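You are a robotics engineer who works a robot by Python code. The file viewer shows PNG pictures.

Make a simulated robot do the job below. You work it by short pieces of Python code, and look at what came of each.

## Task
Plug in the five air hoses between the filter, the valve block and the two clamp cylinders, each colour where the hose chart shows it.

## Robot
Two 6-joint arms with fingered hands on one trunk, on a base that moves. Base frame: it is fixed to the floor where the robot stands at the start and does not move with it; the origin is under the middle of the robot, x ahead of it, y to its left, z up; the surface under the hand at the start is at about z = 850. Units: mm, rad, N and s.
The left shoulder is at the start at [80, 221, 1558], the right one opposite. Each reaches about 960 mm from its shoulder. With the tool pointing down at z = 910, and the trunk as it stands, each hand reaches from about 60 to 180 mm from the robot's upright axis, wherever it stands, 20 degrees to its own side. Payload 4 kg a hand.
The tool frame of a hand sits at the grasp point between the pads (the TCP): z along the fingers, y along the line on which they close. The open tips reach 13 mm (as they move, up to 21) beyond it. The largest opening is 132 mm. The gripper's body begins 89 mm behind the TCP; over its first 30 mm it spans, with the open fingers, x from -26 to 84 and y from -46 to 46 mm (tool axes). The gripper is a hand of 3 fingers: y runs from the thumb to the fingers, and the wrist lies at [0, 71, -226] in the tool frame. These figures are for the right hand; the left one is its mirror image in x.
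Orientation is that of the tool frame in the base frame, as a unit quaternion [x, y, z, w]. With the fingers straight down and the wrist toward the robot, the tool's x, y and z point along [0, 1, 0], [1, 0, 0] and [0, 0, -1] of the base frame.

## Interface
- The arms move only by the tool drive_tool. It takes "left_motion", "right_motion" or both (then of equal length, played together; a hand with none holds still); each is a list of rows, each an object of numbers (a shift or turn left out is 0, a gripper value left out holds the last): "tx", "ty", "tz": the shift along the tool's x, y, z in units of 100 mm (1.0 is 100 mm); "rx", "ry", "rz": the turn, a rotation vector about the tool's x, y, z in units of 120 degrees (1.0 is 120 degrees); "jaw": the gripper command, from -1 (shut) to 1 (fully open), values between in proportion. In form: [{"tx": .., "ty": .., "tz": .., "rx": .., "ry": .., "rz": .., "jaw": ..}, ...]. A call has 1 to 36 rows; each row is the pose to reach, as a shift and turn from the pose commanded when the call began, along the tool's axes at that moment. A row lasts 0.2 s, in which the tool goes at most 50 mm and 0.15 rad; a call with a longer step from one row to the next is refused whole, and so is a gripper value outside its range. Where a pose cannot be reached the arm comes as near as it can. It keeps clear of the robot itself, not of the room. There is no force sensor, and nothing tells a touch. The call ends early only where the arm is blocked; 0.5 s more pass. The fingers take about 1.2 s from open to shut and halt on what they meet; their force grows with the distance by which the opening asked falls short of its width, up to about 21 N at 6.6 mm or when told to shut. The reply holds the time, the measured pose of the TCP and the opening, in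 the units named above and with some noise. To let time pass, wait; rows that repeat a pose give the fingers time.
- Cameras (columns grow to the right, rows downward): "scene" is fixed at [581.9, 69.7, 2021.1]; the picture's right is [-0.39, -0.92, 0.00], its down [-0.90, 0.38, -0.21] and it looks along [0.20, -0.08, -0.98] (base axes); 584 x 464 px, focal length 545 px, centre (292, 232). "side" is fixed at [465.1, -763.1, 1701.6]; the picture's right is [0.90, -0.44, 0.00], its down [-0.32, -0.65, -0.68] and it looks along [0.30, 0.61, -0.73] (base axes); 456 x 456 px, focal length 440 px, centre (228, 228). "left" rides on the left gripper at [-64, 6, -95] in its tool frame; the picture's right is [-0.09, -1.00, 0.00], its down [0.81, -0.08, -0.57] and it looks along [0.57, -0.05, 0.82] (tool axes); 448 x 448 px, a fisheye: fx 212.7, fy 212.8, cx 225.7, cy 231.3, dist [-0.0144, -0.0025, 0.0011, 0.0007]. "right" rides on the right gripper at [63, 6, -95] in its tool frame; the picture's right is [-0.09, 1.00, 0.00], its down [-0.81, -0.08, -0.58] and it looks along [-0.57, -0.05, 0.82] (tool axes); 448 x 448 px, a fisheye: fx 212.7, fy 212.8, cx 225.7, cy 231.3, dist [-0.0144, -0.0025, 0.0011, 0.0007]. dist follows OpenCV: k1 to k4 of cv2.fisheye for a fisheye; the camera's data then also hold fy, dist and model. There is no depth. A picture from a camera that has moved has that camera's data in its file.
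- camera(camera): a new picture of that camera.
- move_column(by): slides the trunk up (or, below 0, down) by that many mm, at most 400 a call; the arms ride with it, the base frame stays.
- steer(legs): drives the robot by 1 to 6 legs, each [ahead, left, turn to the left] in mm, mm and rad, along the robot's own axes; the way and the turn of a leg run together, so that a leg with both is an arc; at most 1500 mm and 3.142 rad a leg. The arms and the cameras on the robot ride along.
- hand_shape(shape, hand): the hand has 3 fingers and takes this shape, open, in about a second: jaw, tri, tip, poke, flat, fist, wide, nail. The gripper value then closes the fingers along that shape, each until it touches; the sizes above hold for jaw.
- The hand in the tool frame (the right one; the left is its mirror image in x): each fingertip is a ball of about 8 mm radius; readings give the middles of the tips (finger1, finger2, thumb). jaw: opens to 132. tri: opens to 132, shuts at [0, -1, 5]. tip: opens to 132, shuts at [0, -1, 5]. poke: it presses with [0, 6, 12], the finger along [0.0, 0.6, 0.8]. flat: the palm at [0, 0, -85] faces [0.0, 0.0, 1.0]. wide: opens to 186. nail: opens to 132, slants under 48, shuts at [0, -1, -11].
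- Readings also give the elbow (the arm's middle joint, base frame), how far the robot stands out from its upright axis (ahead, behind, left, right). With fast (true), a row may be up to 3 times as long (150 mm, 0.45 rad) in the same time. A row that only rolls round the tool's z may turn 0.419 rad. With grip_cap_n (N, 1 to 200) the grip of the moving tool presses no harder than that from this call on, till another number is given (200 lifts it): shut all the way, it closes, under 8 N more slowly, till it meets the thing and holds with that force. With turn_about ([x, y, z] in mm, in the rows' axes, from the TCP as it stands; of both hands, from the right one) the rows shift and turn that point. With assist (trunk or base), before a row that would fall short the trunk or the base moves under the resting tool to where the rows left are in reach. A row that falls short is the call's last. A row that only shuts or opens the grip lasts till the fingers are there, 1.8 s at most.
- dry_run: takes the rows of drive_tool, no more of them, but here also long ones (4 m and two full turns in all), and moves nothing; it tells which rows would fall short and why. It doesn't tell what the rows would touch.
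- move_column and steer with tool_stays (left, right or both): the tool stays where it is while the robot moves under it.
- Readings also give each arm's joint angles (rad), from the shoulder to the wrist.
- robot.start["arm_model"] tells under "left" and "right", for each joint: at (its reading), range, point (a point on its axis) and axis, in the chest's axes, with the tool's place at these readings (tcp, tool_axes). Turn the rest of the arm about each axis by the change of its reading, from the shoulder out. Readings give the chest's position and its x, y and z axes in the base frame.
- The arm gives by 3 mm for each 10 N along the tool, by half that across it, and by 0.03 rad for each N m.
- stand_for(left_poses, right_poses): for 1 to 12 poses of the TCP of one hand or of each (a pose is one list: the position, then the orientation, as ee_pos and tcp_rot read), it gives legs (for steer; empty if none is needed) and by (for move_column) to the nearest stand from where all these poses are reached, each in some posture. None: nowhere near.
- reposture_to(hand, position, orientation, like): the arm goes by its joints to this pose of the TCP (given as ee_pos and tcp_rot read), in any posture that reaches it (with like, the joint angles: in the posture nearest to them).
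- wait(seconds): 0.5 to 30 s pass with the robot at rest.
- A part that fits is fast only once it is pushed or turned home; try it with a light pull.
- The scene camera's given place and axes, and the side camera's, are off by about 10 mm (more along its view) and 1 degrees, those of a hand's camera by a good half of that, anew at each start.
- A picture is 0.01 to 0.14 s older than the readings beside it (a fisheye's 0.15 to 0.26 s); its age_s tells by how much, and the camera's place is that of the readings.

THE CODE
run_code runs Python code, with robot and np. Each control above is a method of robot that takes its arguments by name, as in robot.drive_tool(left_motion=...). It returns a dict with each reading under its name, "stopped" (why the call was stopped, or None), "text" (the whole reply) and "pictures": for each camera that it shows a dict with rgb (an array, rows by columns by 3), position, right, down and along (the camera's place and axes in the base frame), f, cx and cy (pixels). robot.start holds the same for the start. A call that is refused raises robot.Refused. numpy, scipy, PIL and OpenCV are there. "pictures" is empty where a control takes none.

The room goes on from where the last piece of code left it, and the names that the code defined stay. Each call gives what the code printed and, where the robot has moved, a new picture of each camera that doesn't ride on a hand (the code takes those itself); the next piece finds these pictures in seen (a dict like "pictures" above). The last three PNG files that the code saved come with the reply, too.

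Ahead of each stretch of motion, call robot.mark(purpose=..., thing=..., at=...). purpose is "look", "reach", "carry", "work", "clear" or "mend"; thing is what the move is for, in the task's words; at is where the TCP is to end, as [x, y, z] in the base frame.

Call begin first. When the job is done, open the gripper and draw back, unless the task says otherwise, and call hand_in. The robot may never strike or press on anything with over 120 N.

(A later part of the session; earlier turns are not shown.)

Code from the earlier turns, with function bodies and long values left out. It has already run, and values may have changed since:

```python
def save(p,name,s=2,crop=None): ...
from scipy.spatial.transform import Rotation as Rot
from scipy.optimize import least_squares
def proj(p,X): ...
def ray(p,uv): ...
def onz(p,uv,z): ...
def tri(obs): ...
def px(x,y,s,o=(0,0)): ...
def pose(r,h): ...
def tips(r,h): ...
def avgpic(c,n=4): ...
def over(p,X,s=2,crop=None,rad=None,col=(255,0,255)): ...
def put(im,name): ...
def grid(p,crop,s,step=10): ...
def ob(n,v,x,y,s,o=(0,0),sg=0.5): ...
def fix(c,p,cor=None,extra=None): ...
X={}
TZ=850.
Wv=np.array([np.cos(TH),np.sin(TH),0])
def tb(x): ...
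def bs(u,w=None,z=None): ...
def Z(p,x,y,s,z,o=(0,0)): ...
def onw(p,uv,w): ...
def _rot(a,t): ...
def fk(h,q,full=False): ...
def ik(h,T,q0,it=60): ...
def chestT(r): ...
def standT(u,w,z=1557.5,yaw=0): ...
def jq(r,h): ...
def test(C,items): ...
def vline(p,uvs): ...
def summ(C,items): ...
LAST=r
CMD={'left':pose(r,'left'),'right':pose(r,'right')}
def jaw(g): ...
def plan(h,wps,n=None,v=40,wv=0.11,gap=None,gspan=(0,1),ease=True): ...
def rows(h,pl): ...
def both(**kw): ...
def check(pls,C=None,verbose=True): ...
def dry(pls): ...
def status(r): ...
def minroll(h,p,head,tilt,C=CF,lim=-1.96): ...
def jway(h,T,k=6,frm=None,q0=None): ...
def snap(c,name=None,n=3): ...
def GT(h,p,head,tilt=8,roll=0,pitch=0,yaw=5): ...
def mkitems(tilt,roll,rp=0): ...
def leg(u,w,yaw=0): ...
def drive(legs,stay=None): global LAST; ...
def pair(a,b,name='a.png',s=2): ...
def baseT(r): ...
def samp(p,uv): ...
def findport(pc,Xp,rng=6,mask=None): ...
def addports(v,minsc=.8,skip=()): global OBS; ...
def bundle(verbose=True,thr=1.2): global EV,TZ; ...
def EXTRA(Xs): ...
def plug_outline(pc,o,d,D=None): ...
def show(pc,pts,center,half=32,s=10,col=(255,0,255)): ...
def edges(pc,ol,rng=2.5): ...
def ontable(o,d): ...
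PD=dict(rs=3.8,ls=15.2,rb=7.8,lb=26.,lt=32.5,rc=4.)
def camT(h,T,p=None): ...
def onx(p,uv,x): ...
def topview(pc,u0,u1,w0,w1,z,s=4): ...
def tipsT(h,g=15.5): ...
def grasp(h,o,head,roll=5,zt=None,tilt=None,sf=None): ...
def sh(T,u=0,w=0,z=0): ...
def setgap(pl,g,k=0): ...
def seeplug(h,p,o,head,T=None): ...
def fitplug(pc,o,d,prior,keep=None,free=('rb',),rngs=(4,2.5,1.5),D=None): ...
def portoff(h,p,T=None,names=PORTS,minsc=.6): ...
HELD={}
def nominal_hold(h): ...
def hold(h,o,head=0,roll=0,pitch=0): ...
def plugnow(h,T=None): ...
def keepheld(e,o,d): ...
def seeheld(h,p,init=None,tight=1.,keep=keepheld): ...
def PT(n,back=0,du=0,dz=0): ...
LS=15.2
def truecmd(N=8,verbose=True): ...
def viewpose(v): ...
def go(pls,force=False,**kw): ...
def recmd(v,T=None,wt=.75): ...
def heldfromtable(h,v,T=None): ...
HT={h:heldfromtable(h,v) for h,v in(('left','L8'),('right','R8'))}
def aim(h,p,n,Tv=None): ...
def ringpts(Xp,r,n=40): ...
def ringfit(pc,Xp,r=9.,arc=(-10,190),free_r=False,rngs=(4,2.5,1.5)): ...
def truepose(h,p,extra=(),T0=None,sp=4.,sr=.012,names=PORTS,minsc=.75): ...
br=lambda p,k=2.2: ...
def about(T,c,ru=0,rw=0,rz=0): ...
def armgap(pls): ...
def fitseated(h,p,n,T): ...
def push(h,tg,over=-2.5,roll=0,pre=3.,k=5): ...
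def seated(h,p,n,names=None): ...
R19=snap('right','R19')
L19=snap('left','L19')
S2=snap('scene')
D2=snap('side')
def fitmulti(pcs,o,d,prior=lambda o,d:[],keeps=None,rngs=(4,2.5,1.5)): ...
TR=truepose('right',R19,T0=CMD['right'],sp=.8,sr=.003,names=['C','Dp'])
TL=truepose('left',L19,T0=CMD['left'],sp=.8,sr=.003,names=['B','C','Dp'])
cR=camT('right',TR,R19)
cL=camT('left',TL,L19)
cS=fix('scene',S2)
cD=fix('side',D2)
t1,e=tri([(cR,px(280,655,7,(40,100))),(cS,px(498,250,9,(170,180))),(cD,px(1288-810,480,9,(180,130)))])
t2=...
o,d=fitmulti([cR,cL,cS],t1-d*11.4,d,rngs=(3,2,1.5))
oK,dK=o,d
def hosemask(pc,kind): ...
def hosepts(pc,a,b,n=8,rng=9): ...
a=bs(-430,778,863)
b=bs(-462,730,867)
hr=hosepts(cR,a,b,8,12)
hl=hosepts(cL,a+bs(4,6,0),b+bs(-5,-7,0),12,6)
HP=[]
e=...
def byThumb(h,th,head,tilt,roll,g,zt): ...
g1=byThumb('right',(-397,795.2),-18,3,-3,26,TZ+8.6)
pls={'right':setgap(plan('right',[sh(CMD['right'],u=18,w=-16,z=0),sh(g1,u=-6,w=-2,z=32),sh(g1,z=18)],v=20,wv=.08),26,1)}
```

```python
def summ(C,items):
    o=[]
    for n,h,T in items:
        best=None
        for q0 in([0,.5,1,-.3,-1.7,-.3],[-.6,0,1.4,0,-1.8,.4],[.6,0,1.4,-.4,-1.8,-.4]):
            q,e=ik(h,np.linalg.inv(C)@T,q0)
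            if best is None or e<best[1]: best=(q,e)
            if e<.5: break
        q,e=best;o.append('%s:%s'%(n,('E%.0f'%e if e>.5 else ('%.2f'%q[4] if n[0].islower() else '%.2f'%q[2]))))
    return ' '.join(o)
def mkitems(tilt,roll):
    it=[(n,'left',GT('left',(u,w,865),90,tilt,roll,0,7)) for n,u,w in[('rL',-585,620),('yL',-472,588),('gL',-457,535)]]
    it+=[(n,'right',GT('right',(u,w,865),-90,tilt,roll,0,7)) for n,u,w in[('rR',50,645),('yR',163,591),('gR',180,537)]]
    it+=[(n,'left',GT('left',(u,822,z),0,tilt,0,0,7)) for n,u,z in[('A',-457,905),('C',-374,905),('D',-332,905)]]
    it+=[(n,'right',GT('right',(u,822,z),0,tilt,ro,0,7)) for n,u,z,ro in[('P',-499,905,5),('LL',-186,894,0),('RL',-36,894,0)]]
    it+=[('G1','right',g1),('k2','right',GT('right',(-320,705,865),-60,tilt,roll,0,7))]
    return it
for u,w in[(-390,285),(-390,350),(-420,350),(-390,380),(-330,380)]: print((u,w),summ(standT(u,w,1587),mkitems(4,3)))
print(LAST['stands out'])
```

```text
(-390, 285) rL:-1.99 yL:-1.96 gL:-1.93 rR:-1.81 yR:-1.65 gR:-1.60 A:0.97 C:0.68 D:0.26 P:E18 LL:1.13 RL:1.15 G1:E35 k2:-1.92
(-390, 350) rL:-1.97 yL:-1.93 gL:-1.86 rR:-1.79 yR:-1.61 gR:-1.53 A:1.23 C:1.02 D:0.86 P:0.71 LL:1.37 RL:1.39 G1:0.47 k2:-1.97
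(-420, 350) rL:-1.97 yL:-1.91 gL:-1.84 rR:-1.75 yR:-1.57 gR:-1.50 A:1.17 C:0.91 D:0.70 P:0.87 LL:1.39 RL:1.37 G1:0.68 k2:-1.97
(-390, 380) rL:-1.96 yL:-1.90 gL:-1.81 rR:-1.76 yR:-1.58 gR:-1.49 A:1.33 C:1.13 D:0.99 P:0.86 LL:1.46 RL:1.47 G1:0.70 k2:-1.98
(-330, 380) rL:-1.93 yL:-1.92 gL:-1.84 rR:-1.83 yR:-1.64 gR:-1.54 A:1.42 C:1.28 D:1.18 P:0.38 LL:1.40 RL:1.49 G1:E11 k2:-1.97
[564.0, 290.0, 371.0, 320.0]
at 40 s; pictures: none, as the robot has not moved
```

```python
print('column',[Z(cD,*q,1,270) for q in[(80,322),(72,352)]],Z(cS,262,440,1,270),Z(cS,215,444,1,270))
hov=byThumb('right',(-399,793),-18,5,9,26,TZ+42)
pls={'right':setgap(plan('right',[sh(CMD['right'],u=20,w=-14,z=0),hov],v=24,wv=.08),26,1)}
r=go(pls)
r=drive([leg(-390,378)],'both')
CMD.update(truecmd());print(LAST['stands out'])
R20=snap('right','R20')
TR=truepose('right',R20,T0=CMD['right'],sp=1.5,sr=.003,names=['P','A','B','C','Dp']);cR=camT('right',TR,R20)
o,d=fitmulti([cR],oK,dK,lambda o,d:np.r_[(o-oK)/1.,(d-dK)/.03])
tp=tipsT('right',26)@g1[:3,:3].T+g1[:3,3]
put(show(br(cR,1.4),[x[0] for x in plug_outline(cR,o,d)]+list(tp),o-d*10,60,7),'a.png');save(R20,'b.png',2)
```

```text
column [array([-345.4,  251.4,  270. ]), array([-226.8,  239.4,  270. ])] [-363.4  240.   270. ] [-506.4  232.8  270. ]
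right 9 rows maxerr 0.0 elbow min 0.78 wrist min -1.68 maxstep 0.13 end [-0.59, 0.45, 0.84, -0.38, -1.68, -0.59]
left at [-691.5  639.3  964.6] off [-1.5 -0.7 -0.4] deg [-0.  -0.1 -0.1] gap 35.0 tips [[-12.3, 25.5, 5.1], [11.9, 25.1, 5.1], [0.5, -25.5, 3.4]] q [0.113, -0.347, 0.0, 1.953, -0.592, -1.59, -1.323]
right at [-418.8  798.3  900. ] off [ 0.2 -0.8 -0.4] deg [-0.1  0.  -0.2] gap 27.2 tips [[12.1, 21.7, 5.0], [-11.8, 20.2, 4.6], [-0.1, -22.1, 4.5]] q [-0.6, 0.428, 0.0, 0.874, -0.379, -1.7, -0.588]
t 42.6 stopped None chest [-391.3  291.  1586.5]
left at [-692.1  638.6  964.8] off [-2.1 -1.4 -0.2] deg [ 0.1 -0.1  0. ] gap 35.0 tips [[-12.3, 25.5, 5.1], [11.9, 25.1, 5.1], [0.5, -25.5, 3.4]] q [0.183, -0.592, 0.0, 2.098, -0.593, -1.47, -1.326]
right at [-418.   799.4  899.9] off [ 1.   0.2 -0.5] deg [-0.  -0.1  0.1] gap 27.2 tips [[12.1, 21.7, 5.0], [-11.8, 20.2, 4.6], [-0.1, -22.1, 4.5]] q [-0.717, 0.18, 0.0, 1.236, -0.34, -1.845, -0.52]
t 45.3 stopped None chest [-390.9  381.6 1586.1]
base [-390.9  375.8    0. ] yaw 0.52
left cmd diff [-1.42, -0.3, -0.8] [-0.08, 0.0, 0.12] rms 0.24 tips [[-11.8, 25.2, 5.1], [12.1, 24.9, 5.1], [0.0, -26.1, 4.2]]
right cmd diff [0.63, -0.62, 0.1] [0.04, 0.02, 0.14] rms 0.23 tips [[12.0, 21.0, 5.0], [-11.8, 21.0, 4.9], [-0.0, -22.0, 4.1]]
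[468.0, 290.0, 372.0, 321.0]
right true-cmd [ 0.7  1.1 -0.3] [-0.0, -0.01, 0.03] sd [0.4 0.3 0.4] ['B', 'C', 'Dp'] cost 0.5
plug [-410.4  809.4  857.5] head -30.5 pitch(down) 6.3 [47] res 0.16
at 45 s; pictures: scene, side, a.png, b.png
```

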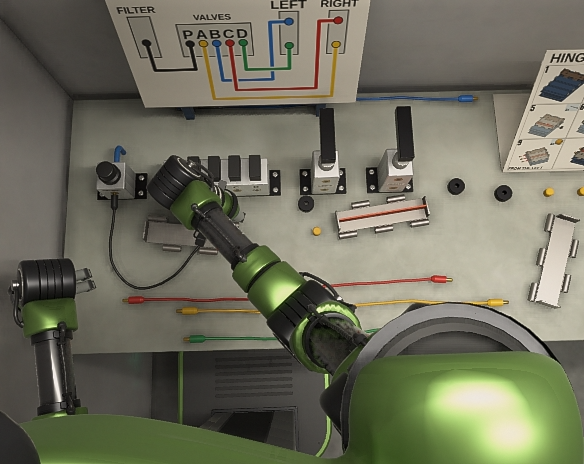

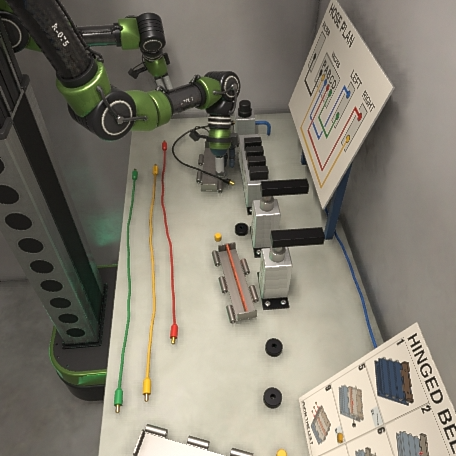

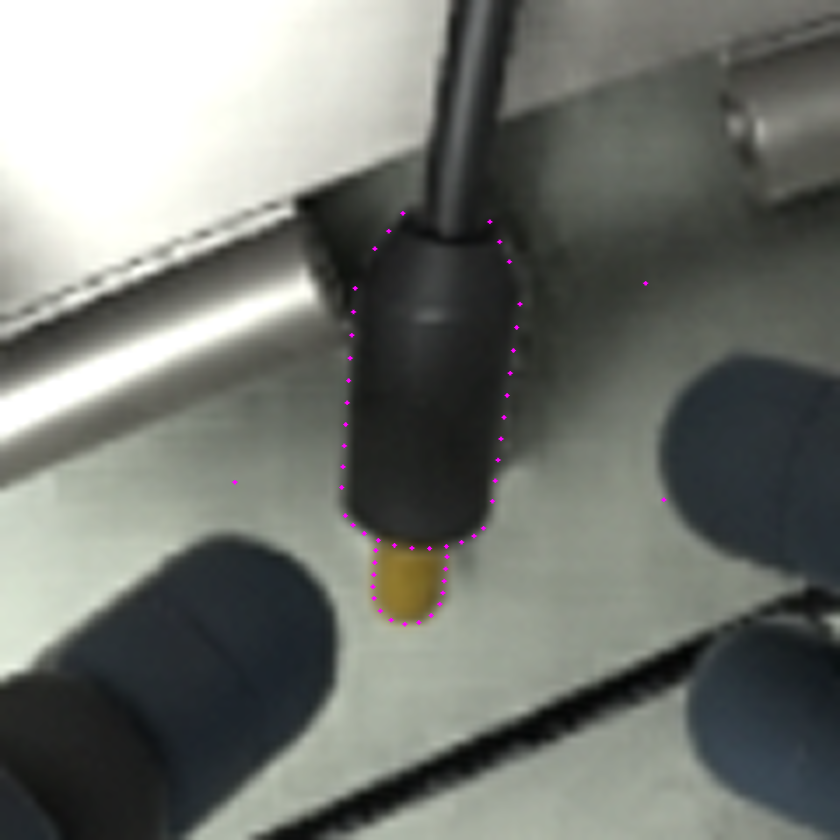

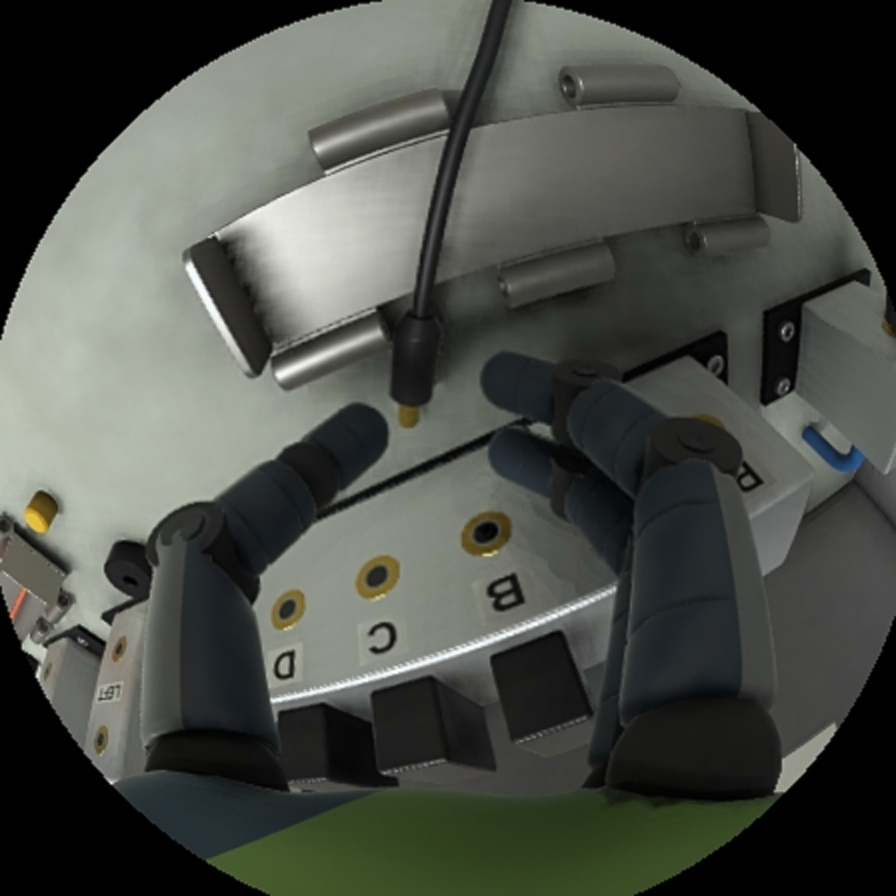

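```python
g1c=sh(g1,u=-.7,w=-1.3,z=0)
pl=plan('right',[sh(g1c,z=12),g1c],v=12,wv=.07)
r=go({'right':pl+[(g1c,0)]})
R21=snap('right','R21')
TR=truepose('right',R21,T0=CMD['right'],sp=1.5,sr=.003,names=['P','A','B','C','Dp'])
put(grid(br(R21,1.4),(150,150,290,290),7),'a.png')
```

```text
right 7 rows maxerr 0.0 elbow min 0.72 wrist min -1.89 maxstep 0.14 end [-0.74, 0.43, 0.72, -0.38, -1.8, -0.45]
left at [-692.4  640.   964. ] off [-1.   0.3 -0.2] deg [-0.  -0.2  0. ] gap 35.0 tips [[-12.3, 25.5, 5.1], [11.9, 25.1, 5.1], [0.5, -25.5, 3.4]] q [0.183, -0.592, 0.0, 2.098, -0.593, -1.47, -1.326]
right at [-419.4  801.4  867.5] off [-0.7  0.9  1.3] deg [-0.1 -0.1 -0.1] gap 13.6 tips [[11.8, 14.9, 4.7], [-12.1, 8.1, 6.3], [0.0, -18.0, 3.6]] q [-0.752, 0.41, 0.0, 0.759, -0.382, -1.819, -0.45]
t 48.0 stopped None chest [-390.5  382.9 1586.5]
right true-cmd [0.1 0.5 0.8] [0.0, -0.0, 0.07] sd [0.2 0.2 0.2] ['P', 'B', 'C'] cost 0.5
at 48 s; pictures: scene, side, a.png
```

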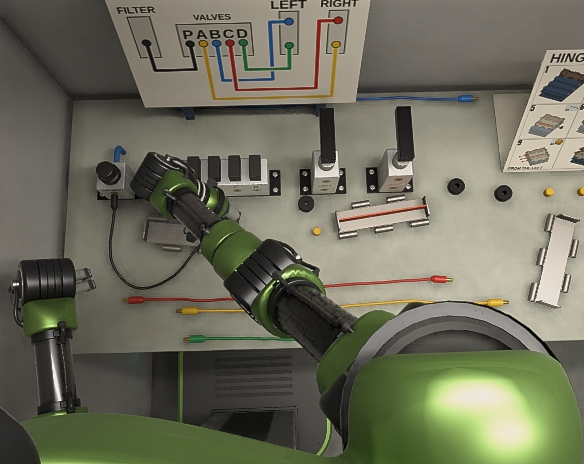

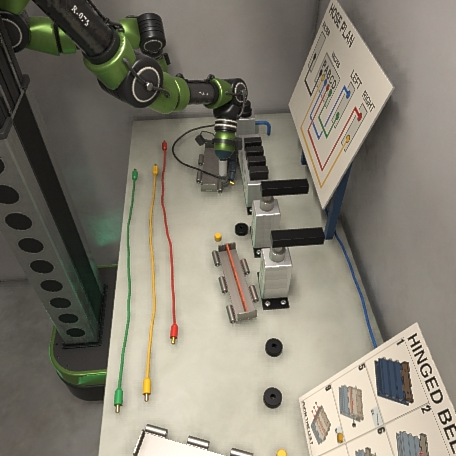

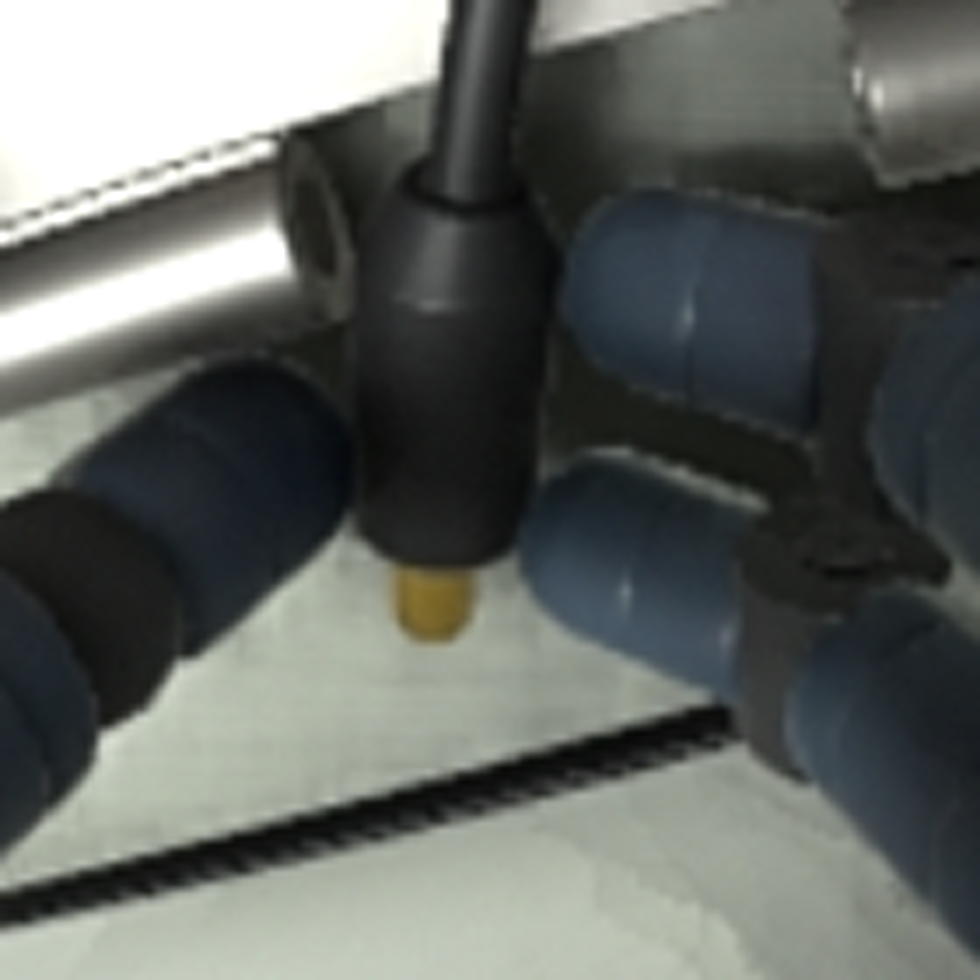

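```python
R22=snap('right')
r=go({'right':[(sh(g1c,z=z,u=-z*.1,w=-z*.1),0) for z in(3,9,16)]})
R23=snap('right','R23')
put(np.hstack([grid(br(q,1.4),(160,160,280,280),7) for q in(R22,R23)]),'a.png')
```

```text
right 3 rows maxerr 0.0 elbow min 0.75 wrist min -1.87 maxstep 0.05 end [-0.75, 0.39, 0.84, -0.39, -1.87, -0.48]
left at [-692.3  640.   964.1] off [-0.9  0.3 -0.1] deg [-0.  -0.2  0. ] gap 35.0 tips [[-12.3, 25.5, 5.1], [11.9, 25.1, 5.1], [0.5, -25.5, 3.4]] q [0.183, -0.592, 0.0, 2.098, -0.593, -1.47, -1.326]
right at [-419.8  800.   880.5] off [ 0.5  1.1 -1.7] deg [-0.1 -0.1 -0.1] gap 13.4 tips [[11.9, 13.2, 3.6], [-11.0, 9.4, 5.3], [0.5, -14.9, 2.8]] q [-0.756, 0.377, 0.0, 0.859, -0.389, -1.883, -0.475]
t 49.2 stopped None chest [-390.2  382.8 1586.5]
at 49 s; pictures: scene, side, a.png
```

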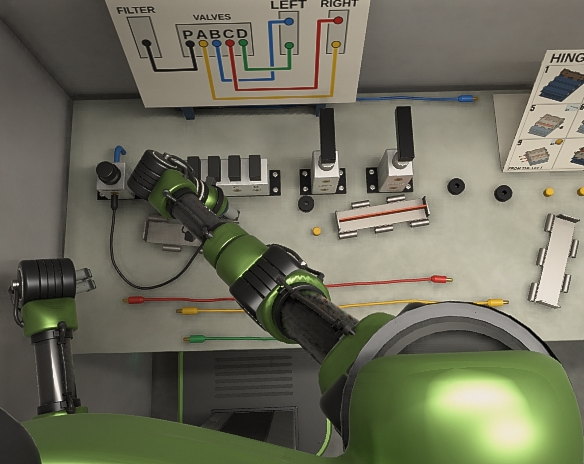

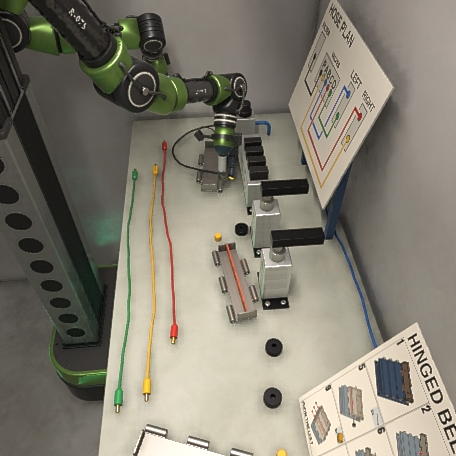

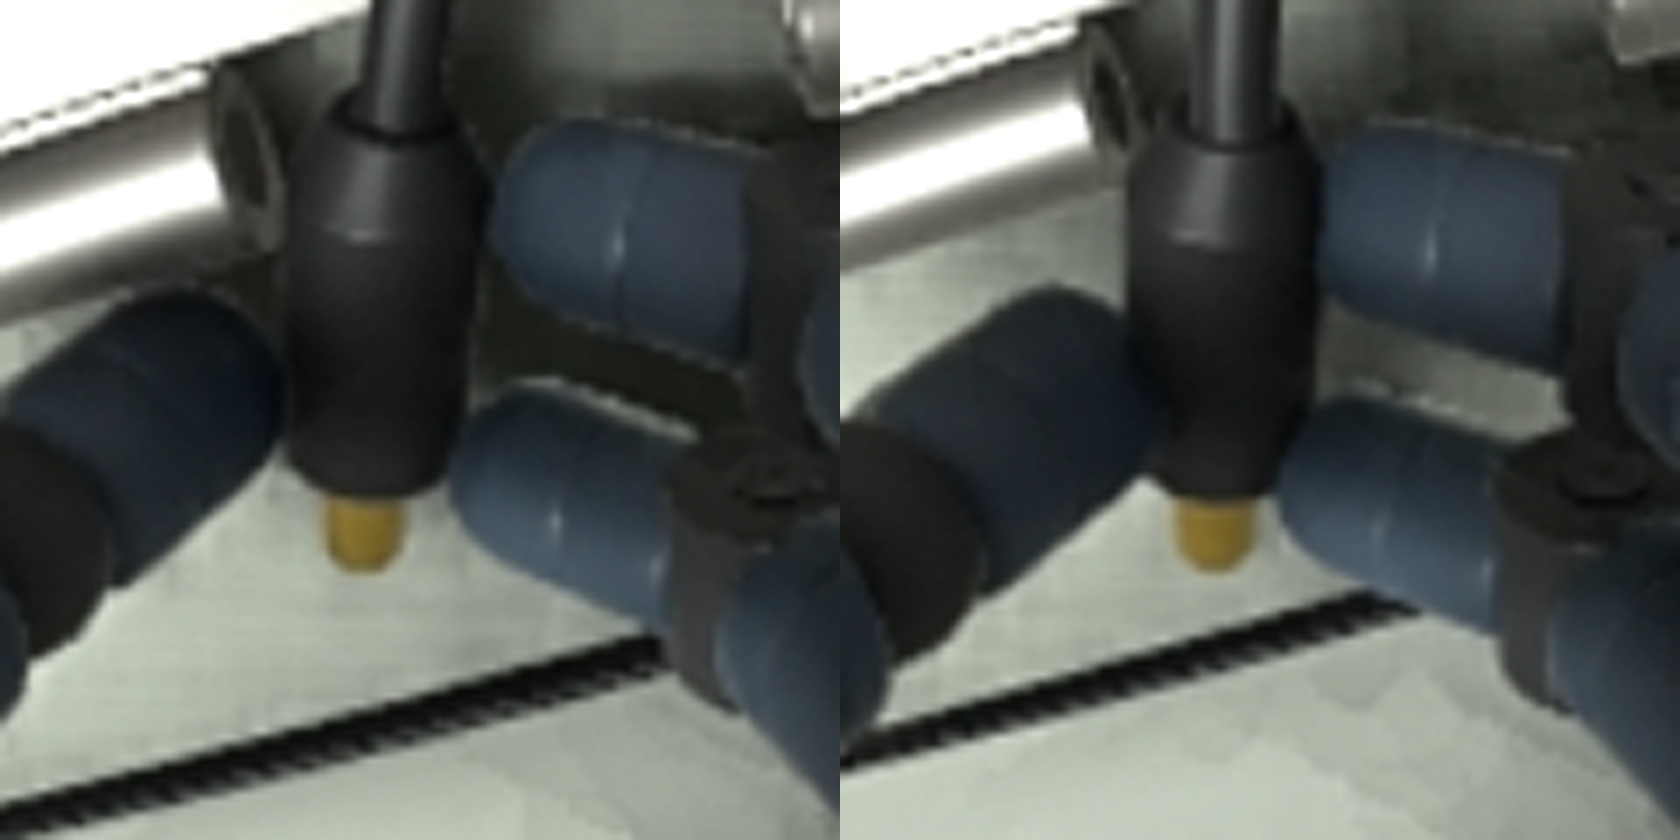

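```python
Ti=np.linalg.inv(TR);HELD['right']=(Ti[:3,:3]@oK+Ti[:3,3],Ti[:3,:3]@dK)
kp=lambda e,o,d:e[2] in('front','tip','stem','cone') or (e[2]=='body' and ((e[0]-o)@d>-2 or (e[0]-o)@d<-19))
h22,a=seeheld('right',R22,keep=lambda e,o,d:True)
d0=Rot.from_rotvec([0,0,-.08]).apply(h22[1]);
h23,b=seeheld('right',R23,(h22[0]+[0,1.5,0],d0),keep=kp)
put(np.hstack([a,b]),'a.png')
for t in LAST['right_fingertips']:
    v=np.array(t)-h23[0];s=-v@h23[1];print('s %.1f'%s,'off',v+s*h23[1])
```

```text
right held [-9.  -3.8  8.6] [-0.969, -0.179, 0.172] vs [-8.6 -4.4  8.4] [-0.964, -0.207, 0.167] (38, 0.22, 7.7)
right held [-9.7 -3.2  9.1] [-0.966, -0.152, 0.208] vs [-9.  -2.3  8.6] [-0.98, -0.101, 0.172] (30, 0.25, 7.4)
s 24.5 off [-2.1 12.7 -0.4]
s 1.4 off [-2.7 12.4 -3.5]
s 9.4 off [  1.1 -13.1  -4.4]
at 49 s; pictures: a.png
```

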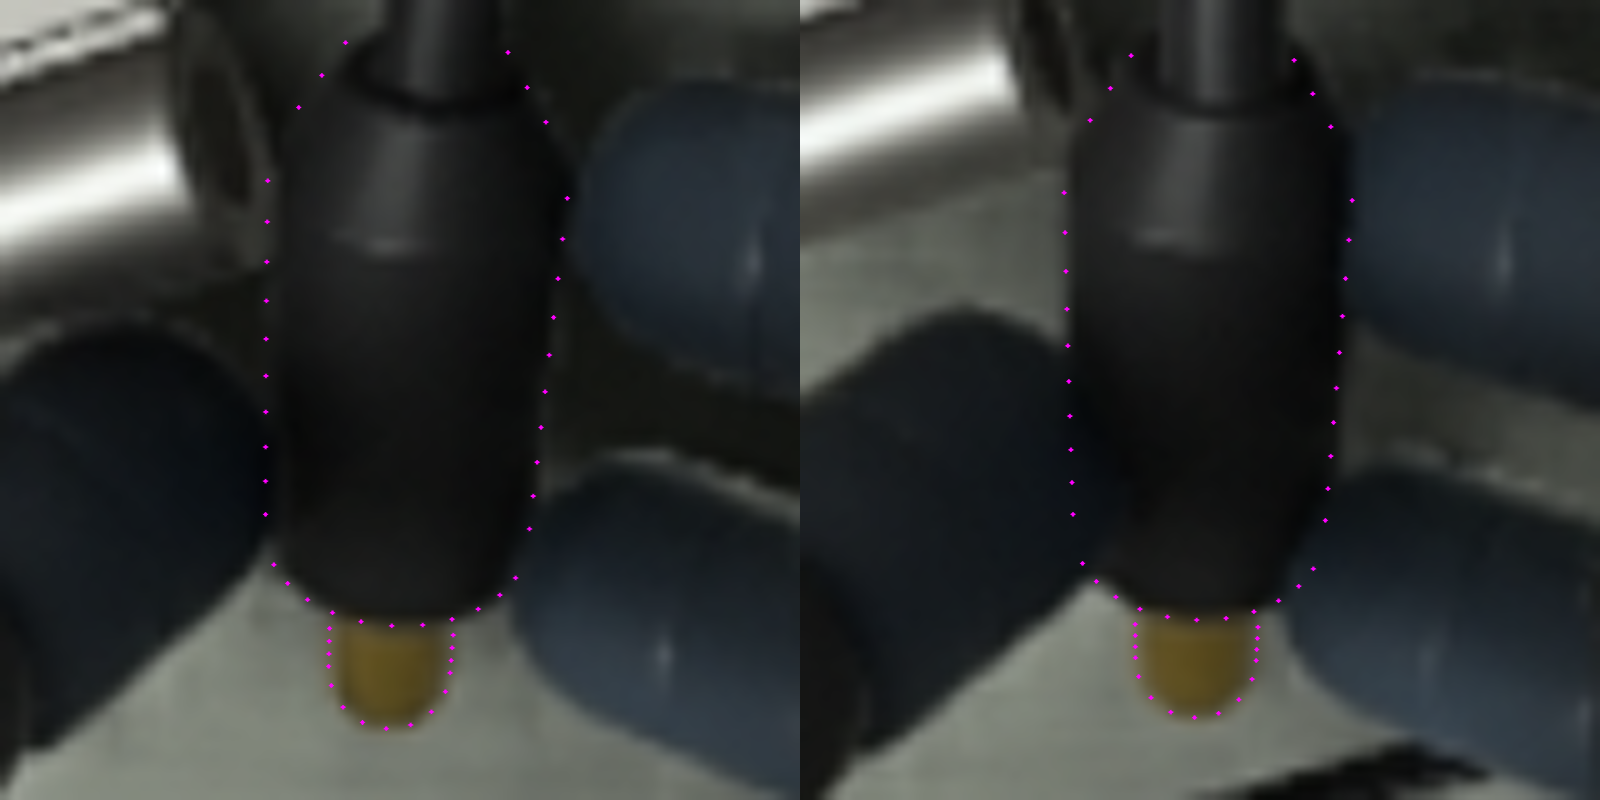

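```python
HELD['right']=h23;TILT=4
print(plugnow('right'))
robot.mark(purpose='mend',thing='black hose',at=bs(-315,700,865).round().tolist())
end=hold('right',(-300,712,TZ+8.3),-48,2,4)
print(tb(np.array(LAST['right_fingertips'])@end[:3,:3].T+end[:3,3]))
wr=[hold('right',(-405,798,905),-30,8,4),hold('right',(-360,765,915),-38,12,4),hold('right',(-312,722,892),-46,9,4),end]
pls={'right':plan('right',wr,v=22,wv=.08)}
r=go(pls)
r=go({'right':[(end,23)]},quiet=True)
R24=snap('right','R24')
o,hd,pt=plugnow('right');oR,hR,a=seeplug('right',R24,o,hd);put(a,'a.png');save(R24,'b.png',2)
```

```text
(array([-413.7,  807.4,  873.8]), -27.3, 8.6)
[[-326.7  705.2  861.8]
 [-309.2  720.5  863.4]
 [-297.8  696.   863.8]]
right 12 rows maxerr 0.0 elbow min 0.93 wrist min -1.97 maxstep 0.17 end [-0.67, -0.06, 1.39, -0.26, -1.97, -0.18]
left at [-692.6  639.2  965.2] off [-1.1 -0.5  1. ] deg [ 0. -0.  0.] gap 35.0 tips [[-12.3, 25.5, 5.1], [11.9, 25.1, 5.1], [0.5, -25.5, 3.4]] q [0.183, -0.592, 0.0, 2.098, -0.593, -1.47, -1.326]
right at [-309.8  705.3  866.1] off [-0.5 -0.2 -0.8] deg [-0.1 -0.1 -0. ] gap 13.4 tips [[11.9, 13.2, 3.6], [-12.9, 8.4, 5.5], [0.5, -14.9, 2.8]] q [-0.682, -0.066, 0.0, 1.395, -0.253, -1.977, -0.168]
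t 52.1 stopped None chest [-387.7  382.7 1585.6]
right 1 rows maxerr 0.0 elbow min 1.38 wrist min -1.98 maxstep 0.00 end [-0.68, -0.06, 1.38, -0.26, -1.98, -0.17]
right plug [-298.6  710.1  858.9] head -58.0 (42, 0.15, 7.94)
at 54 s; pictures: scene, side, a.png, b.png
```

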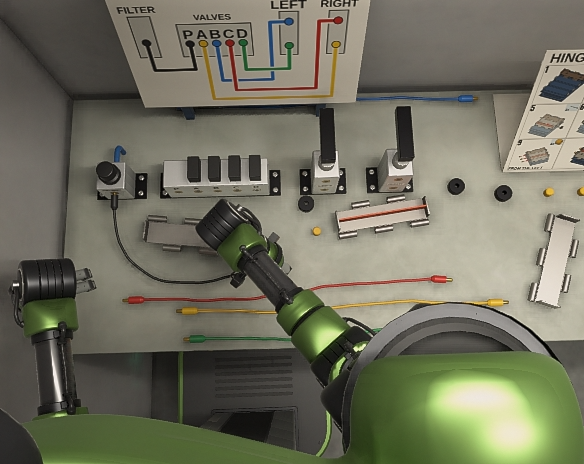

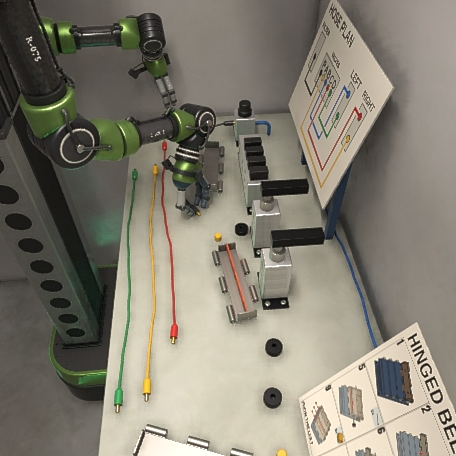

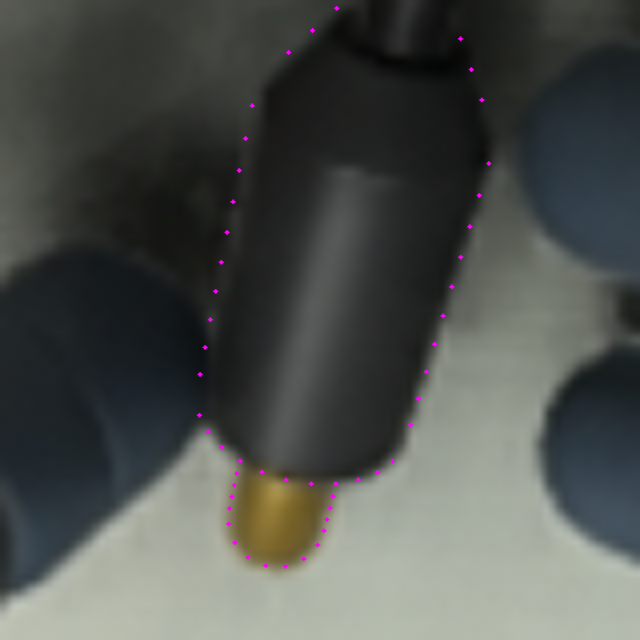

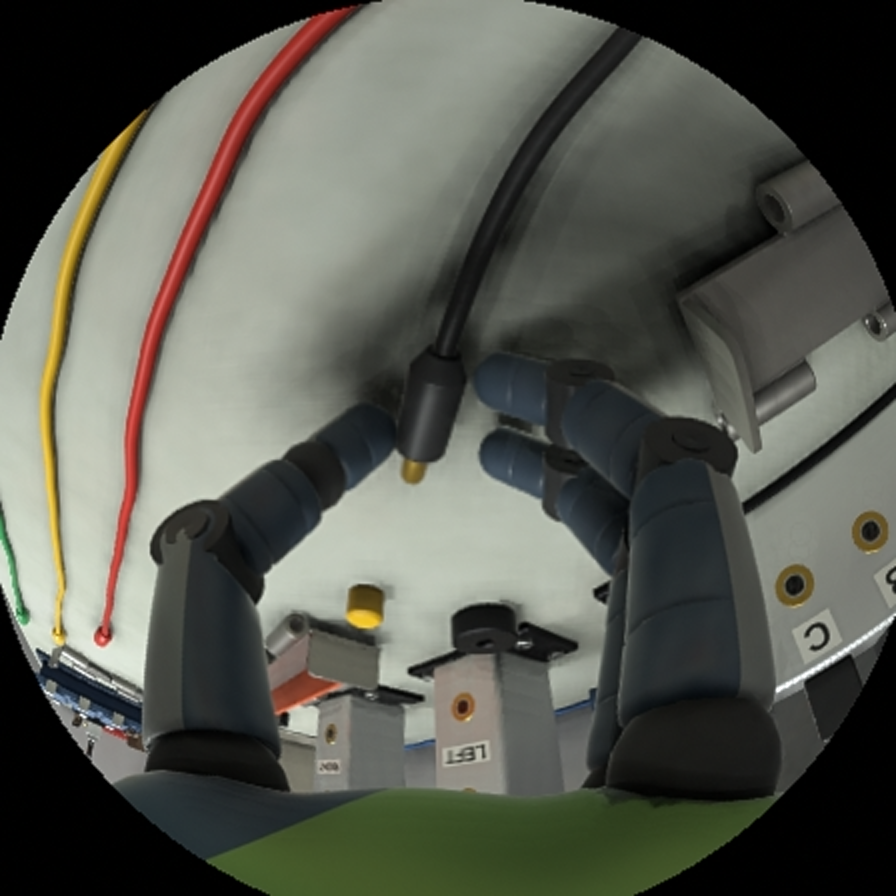

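```python
TILT,YAW,SF=3,4,7.
TR=truepose('right',R24,T0=CMD['right'],sp=1.,sr=.003,names=['C','Dp','LL'])
oR,hR,a=seeplug('right',R24,oR,hR,TR);dlt=tb(TR[:3,3]-CMD['right'][:3,3])
g2=grasp('right',oR-dlt+[-1,1.5,0],hR+2,roll=3,zt=TZ+7.6)
print(tb(tipsT('right')@g2[:3,:3].T+g2[:3,3]))
pls={'right':plan('right',[sh(g2,z=2),g2],v=6,wv=.06)}
r=go(pls)
R25=snap('right','R25')
TR=truepose('right',R25,T0=CMD['right'],sp=1.,sr=.003,names=['B','C','Dp','LL'])
oR,hR,a=seeplug('right',R25,oR,hR,TR)
def rel(h,T,o,hd):
    a=np.radians(hd);d=np.array([-np.sin(a),np.cos(a),0]);l=np.array([-np.cos(a),-np.sin(a),0])
    t=tb(np.array(LAST[h+'_fingertips'])@T[:3,:3].T+T[:3,3])-o
    print('  tips s',-t@d,'left',t@l,'up',t[:,2])
rel('right',TR,oR,hR);put(a,'a.png')
```

```text
right true-cmd [ 0.2 -0.3 -0.2] [-0.01, 0.04, -0.04] sd [0.5 0.4 0.4] ['C', 'LL'] cost 0.2
right plug [-298.5  709.7  858.9] head -58.2 (44, 0.14, 7.9)
[[-314.6  721.2  859.9]
 [-333.6  706.6  858.6]
 [-304.5  688.6  858.5]]
right 6 rows maxerr 0.0 elbow min 1.38 wrist min -1.99 maxstep 0.04 end [-0.6, -0.05, 1.38, -0.08, -1.98, -0.04]
left at [-692.4  639.2  965.3] off [-1.  -0.5  1.1] deg [ 0.  -0.  -0.1] gap 35.0 tips [[-12.3, 25.5, 5.1], [11.9, 25.1, 5.1], [0.5, -25.5, 3.4]] q [0.183, -0.592, 0.0, 2.098, -0.593, -1.47, -1.326]
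right at [-313.7  701.4  864.7] off [1.  0.  1.2] deg [-0.1  0.1  0. ] gap 24.3 tips [[11.6, 18.8, 4.7], [-12.0, 18.9, 6.0], [-0.3, -20.0, 3.1]] q [-0.6, -0.061, 0.0, 1.398, -0.084, -1.984, -0.044]
t 55.3 stopped None chest [-387.6  382.6 1585.7]
right true-cmd [0.  0.7 1.8] [0.12, -0.26, 0.09] sd [0.5 0.4 0.4] ['C', 'LL'] cost 3.9
right plug [-298.7  709.6  858.9] head -60.0 (45, 0.15, 7.7)
  tips s [31.4  8.  14.4] left [ 18.7  22.1 -18.2] up [1.9 2.  2.3]
at 55 s; pictures: scene, side, a.png
```

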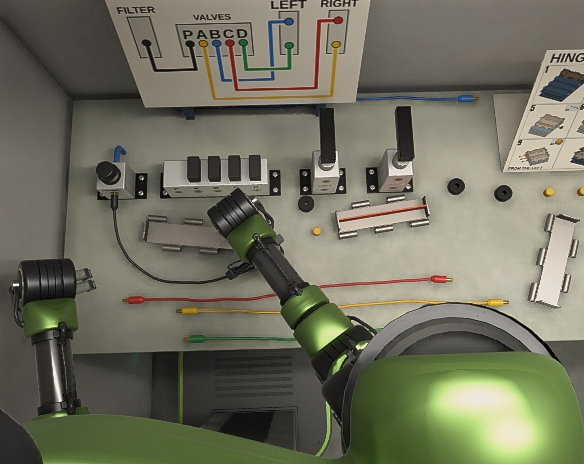

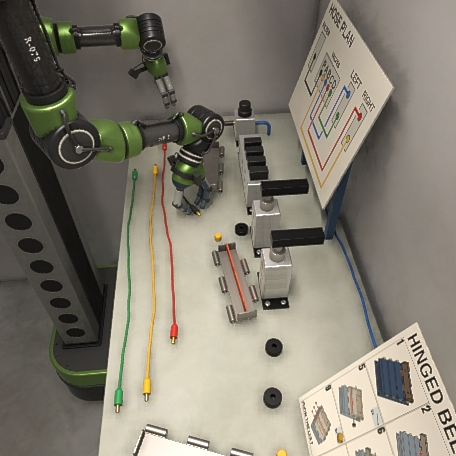

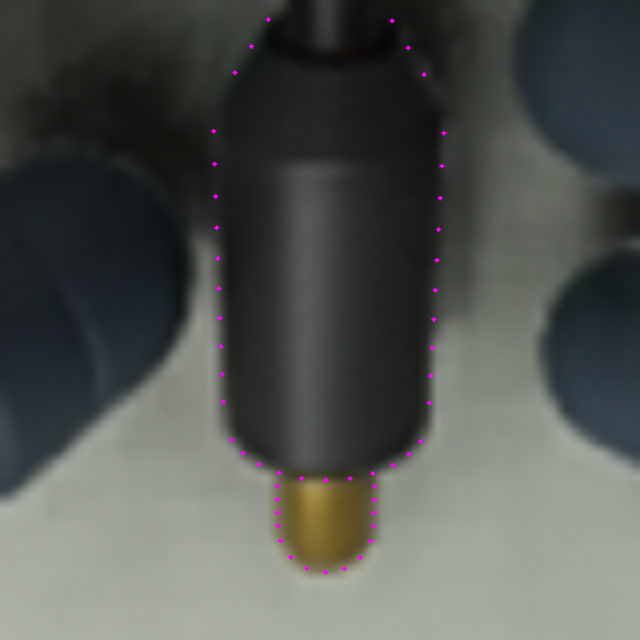

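```python
g2b=CMD['right'].copy()
r=go({'right':[(g2b,0),(g2b,0)]})
R26=snap('right','R26')
TR=truepose('right',R26,T0=CMD['right'],sp=1.5,sr=.003,names=['B','C','Dp','LL'])
def nominal_hold(h):
    T=grasp(h,(0,0,TZ+8),0,3,zt=TZ+9.3);Ti=np.linalg.inv(T)
    return Ti[:3,:3]@bs(0,0,TZ+8)+Ti[:3,3],Ti[:3,:3]@Wv
HT['right']=heldfromtable('right','R26',TR);print(nominal_hold('right'))
HELD['right'],a=seeheld('right',R26,HT['right']);put(a,'a.png')
o,hd,pt=plugnow('right',TR);rel('right',TR,o,hd)
```

```text
right 2 rows maxerr 0.0 elbow min 1.38 wrist min -1.98 maxstep 0.00 end [-0.6, -0.05, 1.38, -0.08, -1.98, -0.04]
left at [-692.6  639.2  965.3] off [-1.1 -0.5  1.1] deg [ 0. -0.  0.] gap 35.0 tips [[-12.3, 25.5, 5.1], [11.9, 25.1, 5.1], [0.5, -25.5, 3.4]] q [0.183, -0.592, 0.0, 2.098, -0.593, -1.47, -1.326]
right at [-314.3  700.8  864.7] off [ 0.4 -0.5  1.2] deg [-0.1  0.1  0.1] gap 12.9 tips [[11.1, 13.4, 5.2], [-12.1, 11.6, 5.6], [0.2, -15.0, 3.7]] q [-0.6, -0.061, 0.0, 1.395, -0.084, -1.981, -0.044]
t 56.6 stopped None chest [-387.7  382.6 1585.6]
right true-cmd [0.7 0.4 0.7] [0.02, 0.05, 0.04] sd [0.5 0.3 0.4] ['C', 'Dp', 'LL'] cost 0.9
right from table [-17.   -2.3   6.2] [-0.989, -0.139, 0.046] (27, 0.1, 7.75) hand [-314.   701.7  864.2] cmd [-314.7  701.3  863.5]
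(array([-17.7,  -1.5,   7.2]), array([-1. , -0.1,  0.1]))
right held [-17.   -2.2   6.1] [-0.989, -0.141, 0.044] vs [-17.   -2.3   6.2] [-0.989, -0.139, 0.046] (27, 0.1, 7.76)
  tips s [30.1  6.9 15.4] left [ 11.5  13.  -15.1] up [0.2 1.  0.9]
at 57 s; pictures: scene, side, a.png
```

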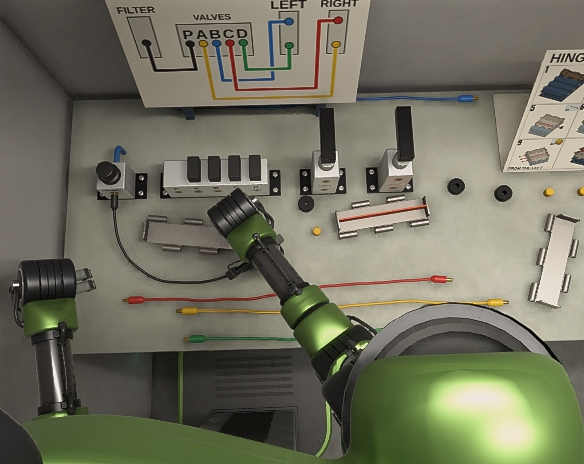

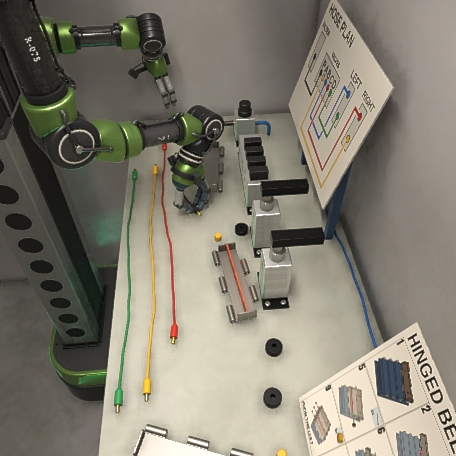

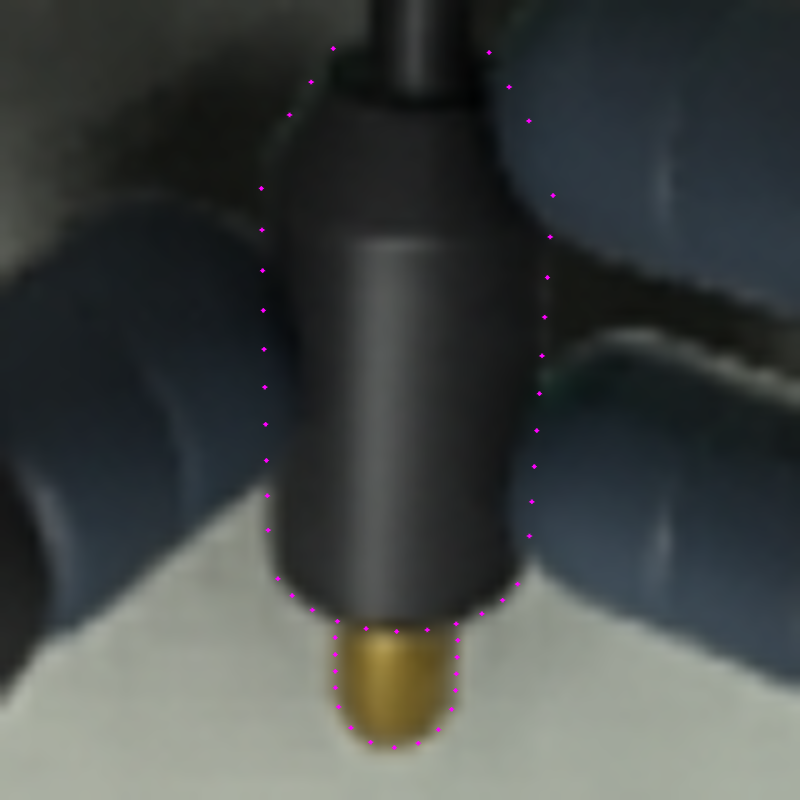

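```python
robot.mark(purpose='carry',thing='black hose',at=hold('right',PT('P',LS+12),0,6)[:3,3].round().tolist())
o,hd,pt=plugnow('right')
wr=[hold('right',o+[-1,1,12],hd+1,7),hold('right',(-330,728,915),-44,15),hold('right',(-420,772,918),-18,12),hold('right',(-488,806,906),-3,7),hold('right',PT('P',LS+12),0,6)]
r=go({'right':plan('right',wr,v=28,wv=.1)})
R27=snap('right','R27')
def lineup(h,p,n,names,ring=False):
    HELD[h],a=seeheld(h,p,HT[h])
    ex=[]
    if ring:
        pc=camT(h,CMD[h],p);x,r2,k=ringfit(pc,X[n],9.,(-10,190),rngs=(4,2.5,1.5));ex=[(n,proj(pc,x))]
    T=truepose(h,p,ex,T0=CMD[h],sp=.8,sr=.0025,names=[q for q in names if not(ring and q==n)])
    tip=T[:3,:3]@(HELD[h][0]+HELD[h][1]*LS)+T[:3,3];o,hd,pt=plugnow(h,T)
    print('  tip - port',tb(tip-X[n]),'head',hd,'pitch',pt)
    pc=camT(h,T,p);ol=[T[:3,:3]@q[0]+T[:3,3] for q in plug_outline(camT(h,np.eye(4)),*HELD[h])]
    return T,show(br(pc,1.5),ol+list(ringpts(X[n],9,24)),(tip+X[n])/2-Wv*12,44,9,(0,255,255))
TR,a=lineup('right',R27,'P',['P','A','C','Dp']);put(a,'a.png');save(R27,'b.png',2)
```

```text
right 14 rows maxerr 0.0 elbow min 0.98 wrist min -1.97 maxstep 0.14 end [-0.86, 0.37, 0.98, -0.47, -1.72, -0.81]
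left at [-691.5  639.   963.9] off [-0.1 -0.7 -0.3] deg [-0.  -0.2  0. ] gap 35.0 tips [[-12.3, 25.5, 5.1], [11.9, 25.1, 5.1], [0.5, -25.5, 3.4]] q [0.183, -0.592, 0.0, 2.098, -0.593, -1.47, -1.326]
right at [-498.6  801.9  907.1] off [0.3 2.  0.8] deg [-0.1 -0.1 -0.1] gap 13.0 tips [[11.1, 13.4, 5.2], [-12.4, 12.6, 5.3], [0.2, -15.0, 3.7]] q [-0.864, 0.356, 0.0, 0.998, -0.473, -1.728, -0.806]
t 59.9 stopped None chest [-390.5  383.3 1585.9]
right held [-17.1  -1.9   6.2] [-0.988, -0.148, 0.043] vs [-17.   -2.3   6.2] [-0.989, -0.139, 0.046] (27, 0.1, 7.77)
right true-cmd [0.7 0.  0.2] [0.01, -0.01, -0.03] sd [0.3 0.2 0.3] ['P', 'C', 'Dp'] cost 0.5
  tip - port [  0.5 -12.    0.2] head -0.5 pitch -0.0
at 60 s; pictures: scene, side, a.png, b.png
```

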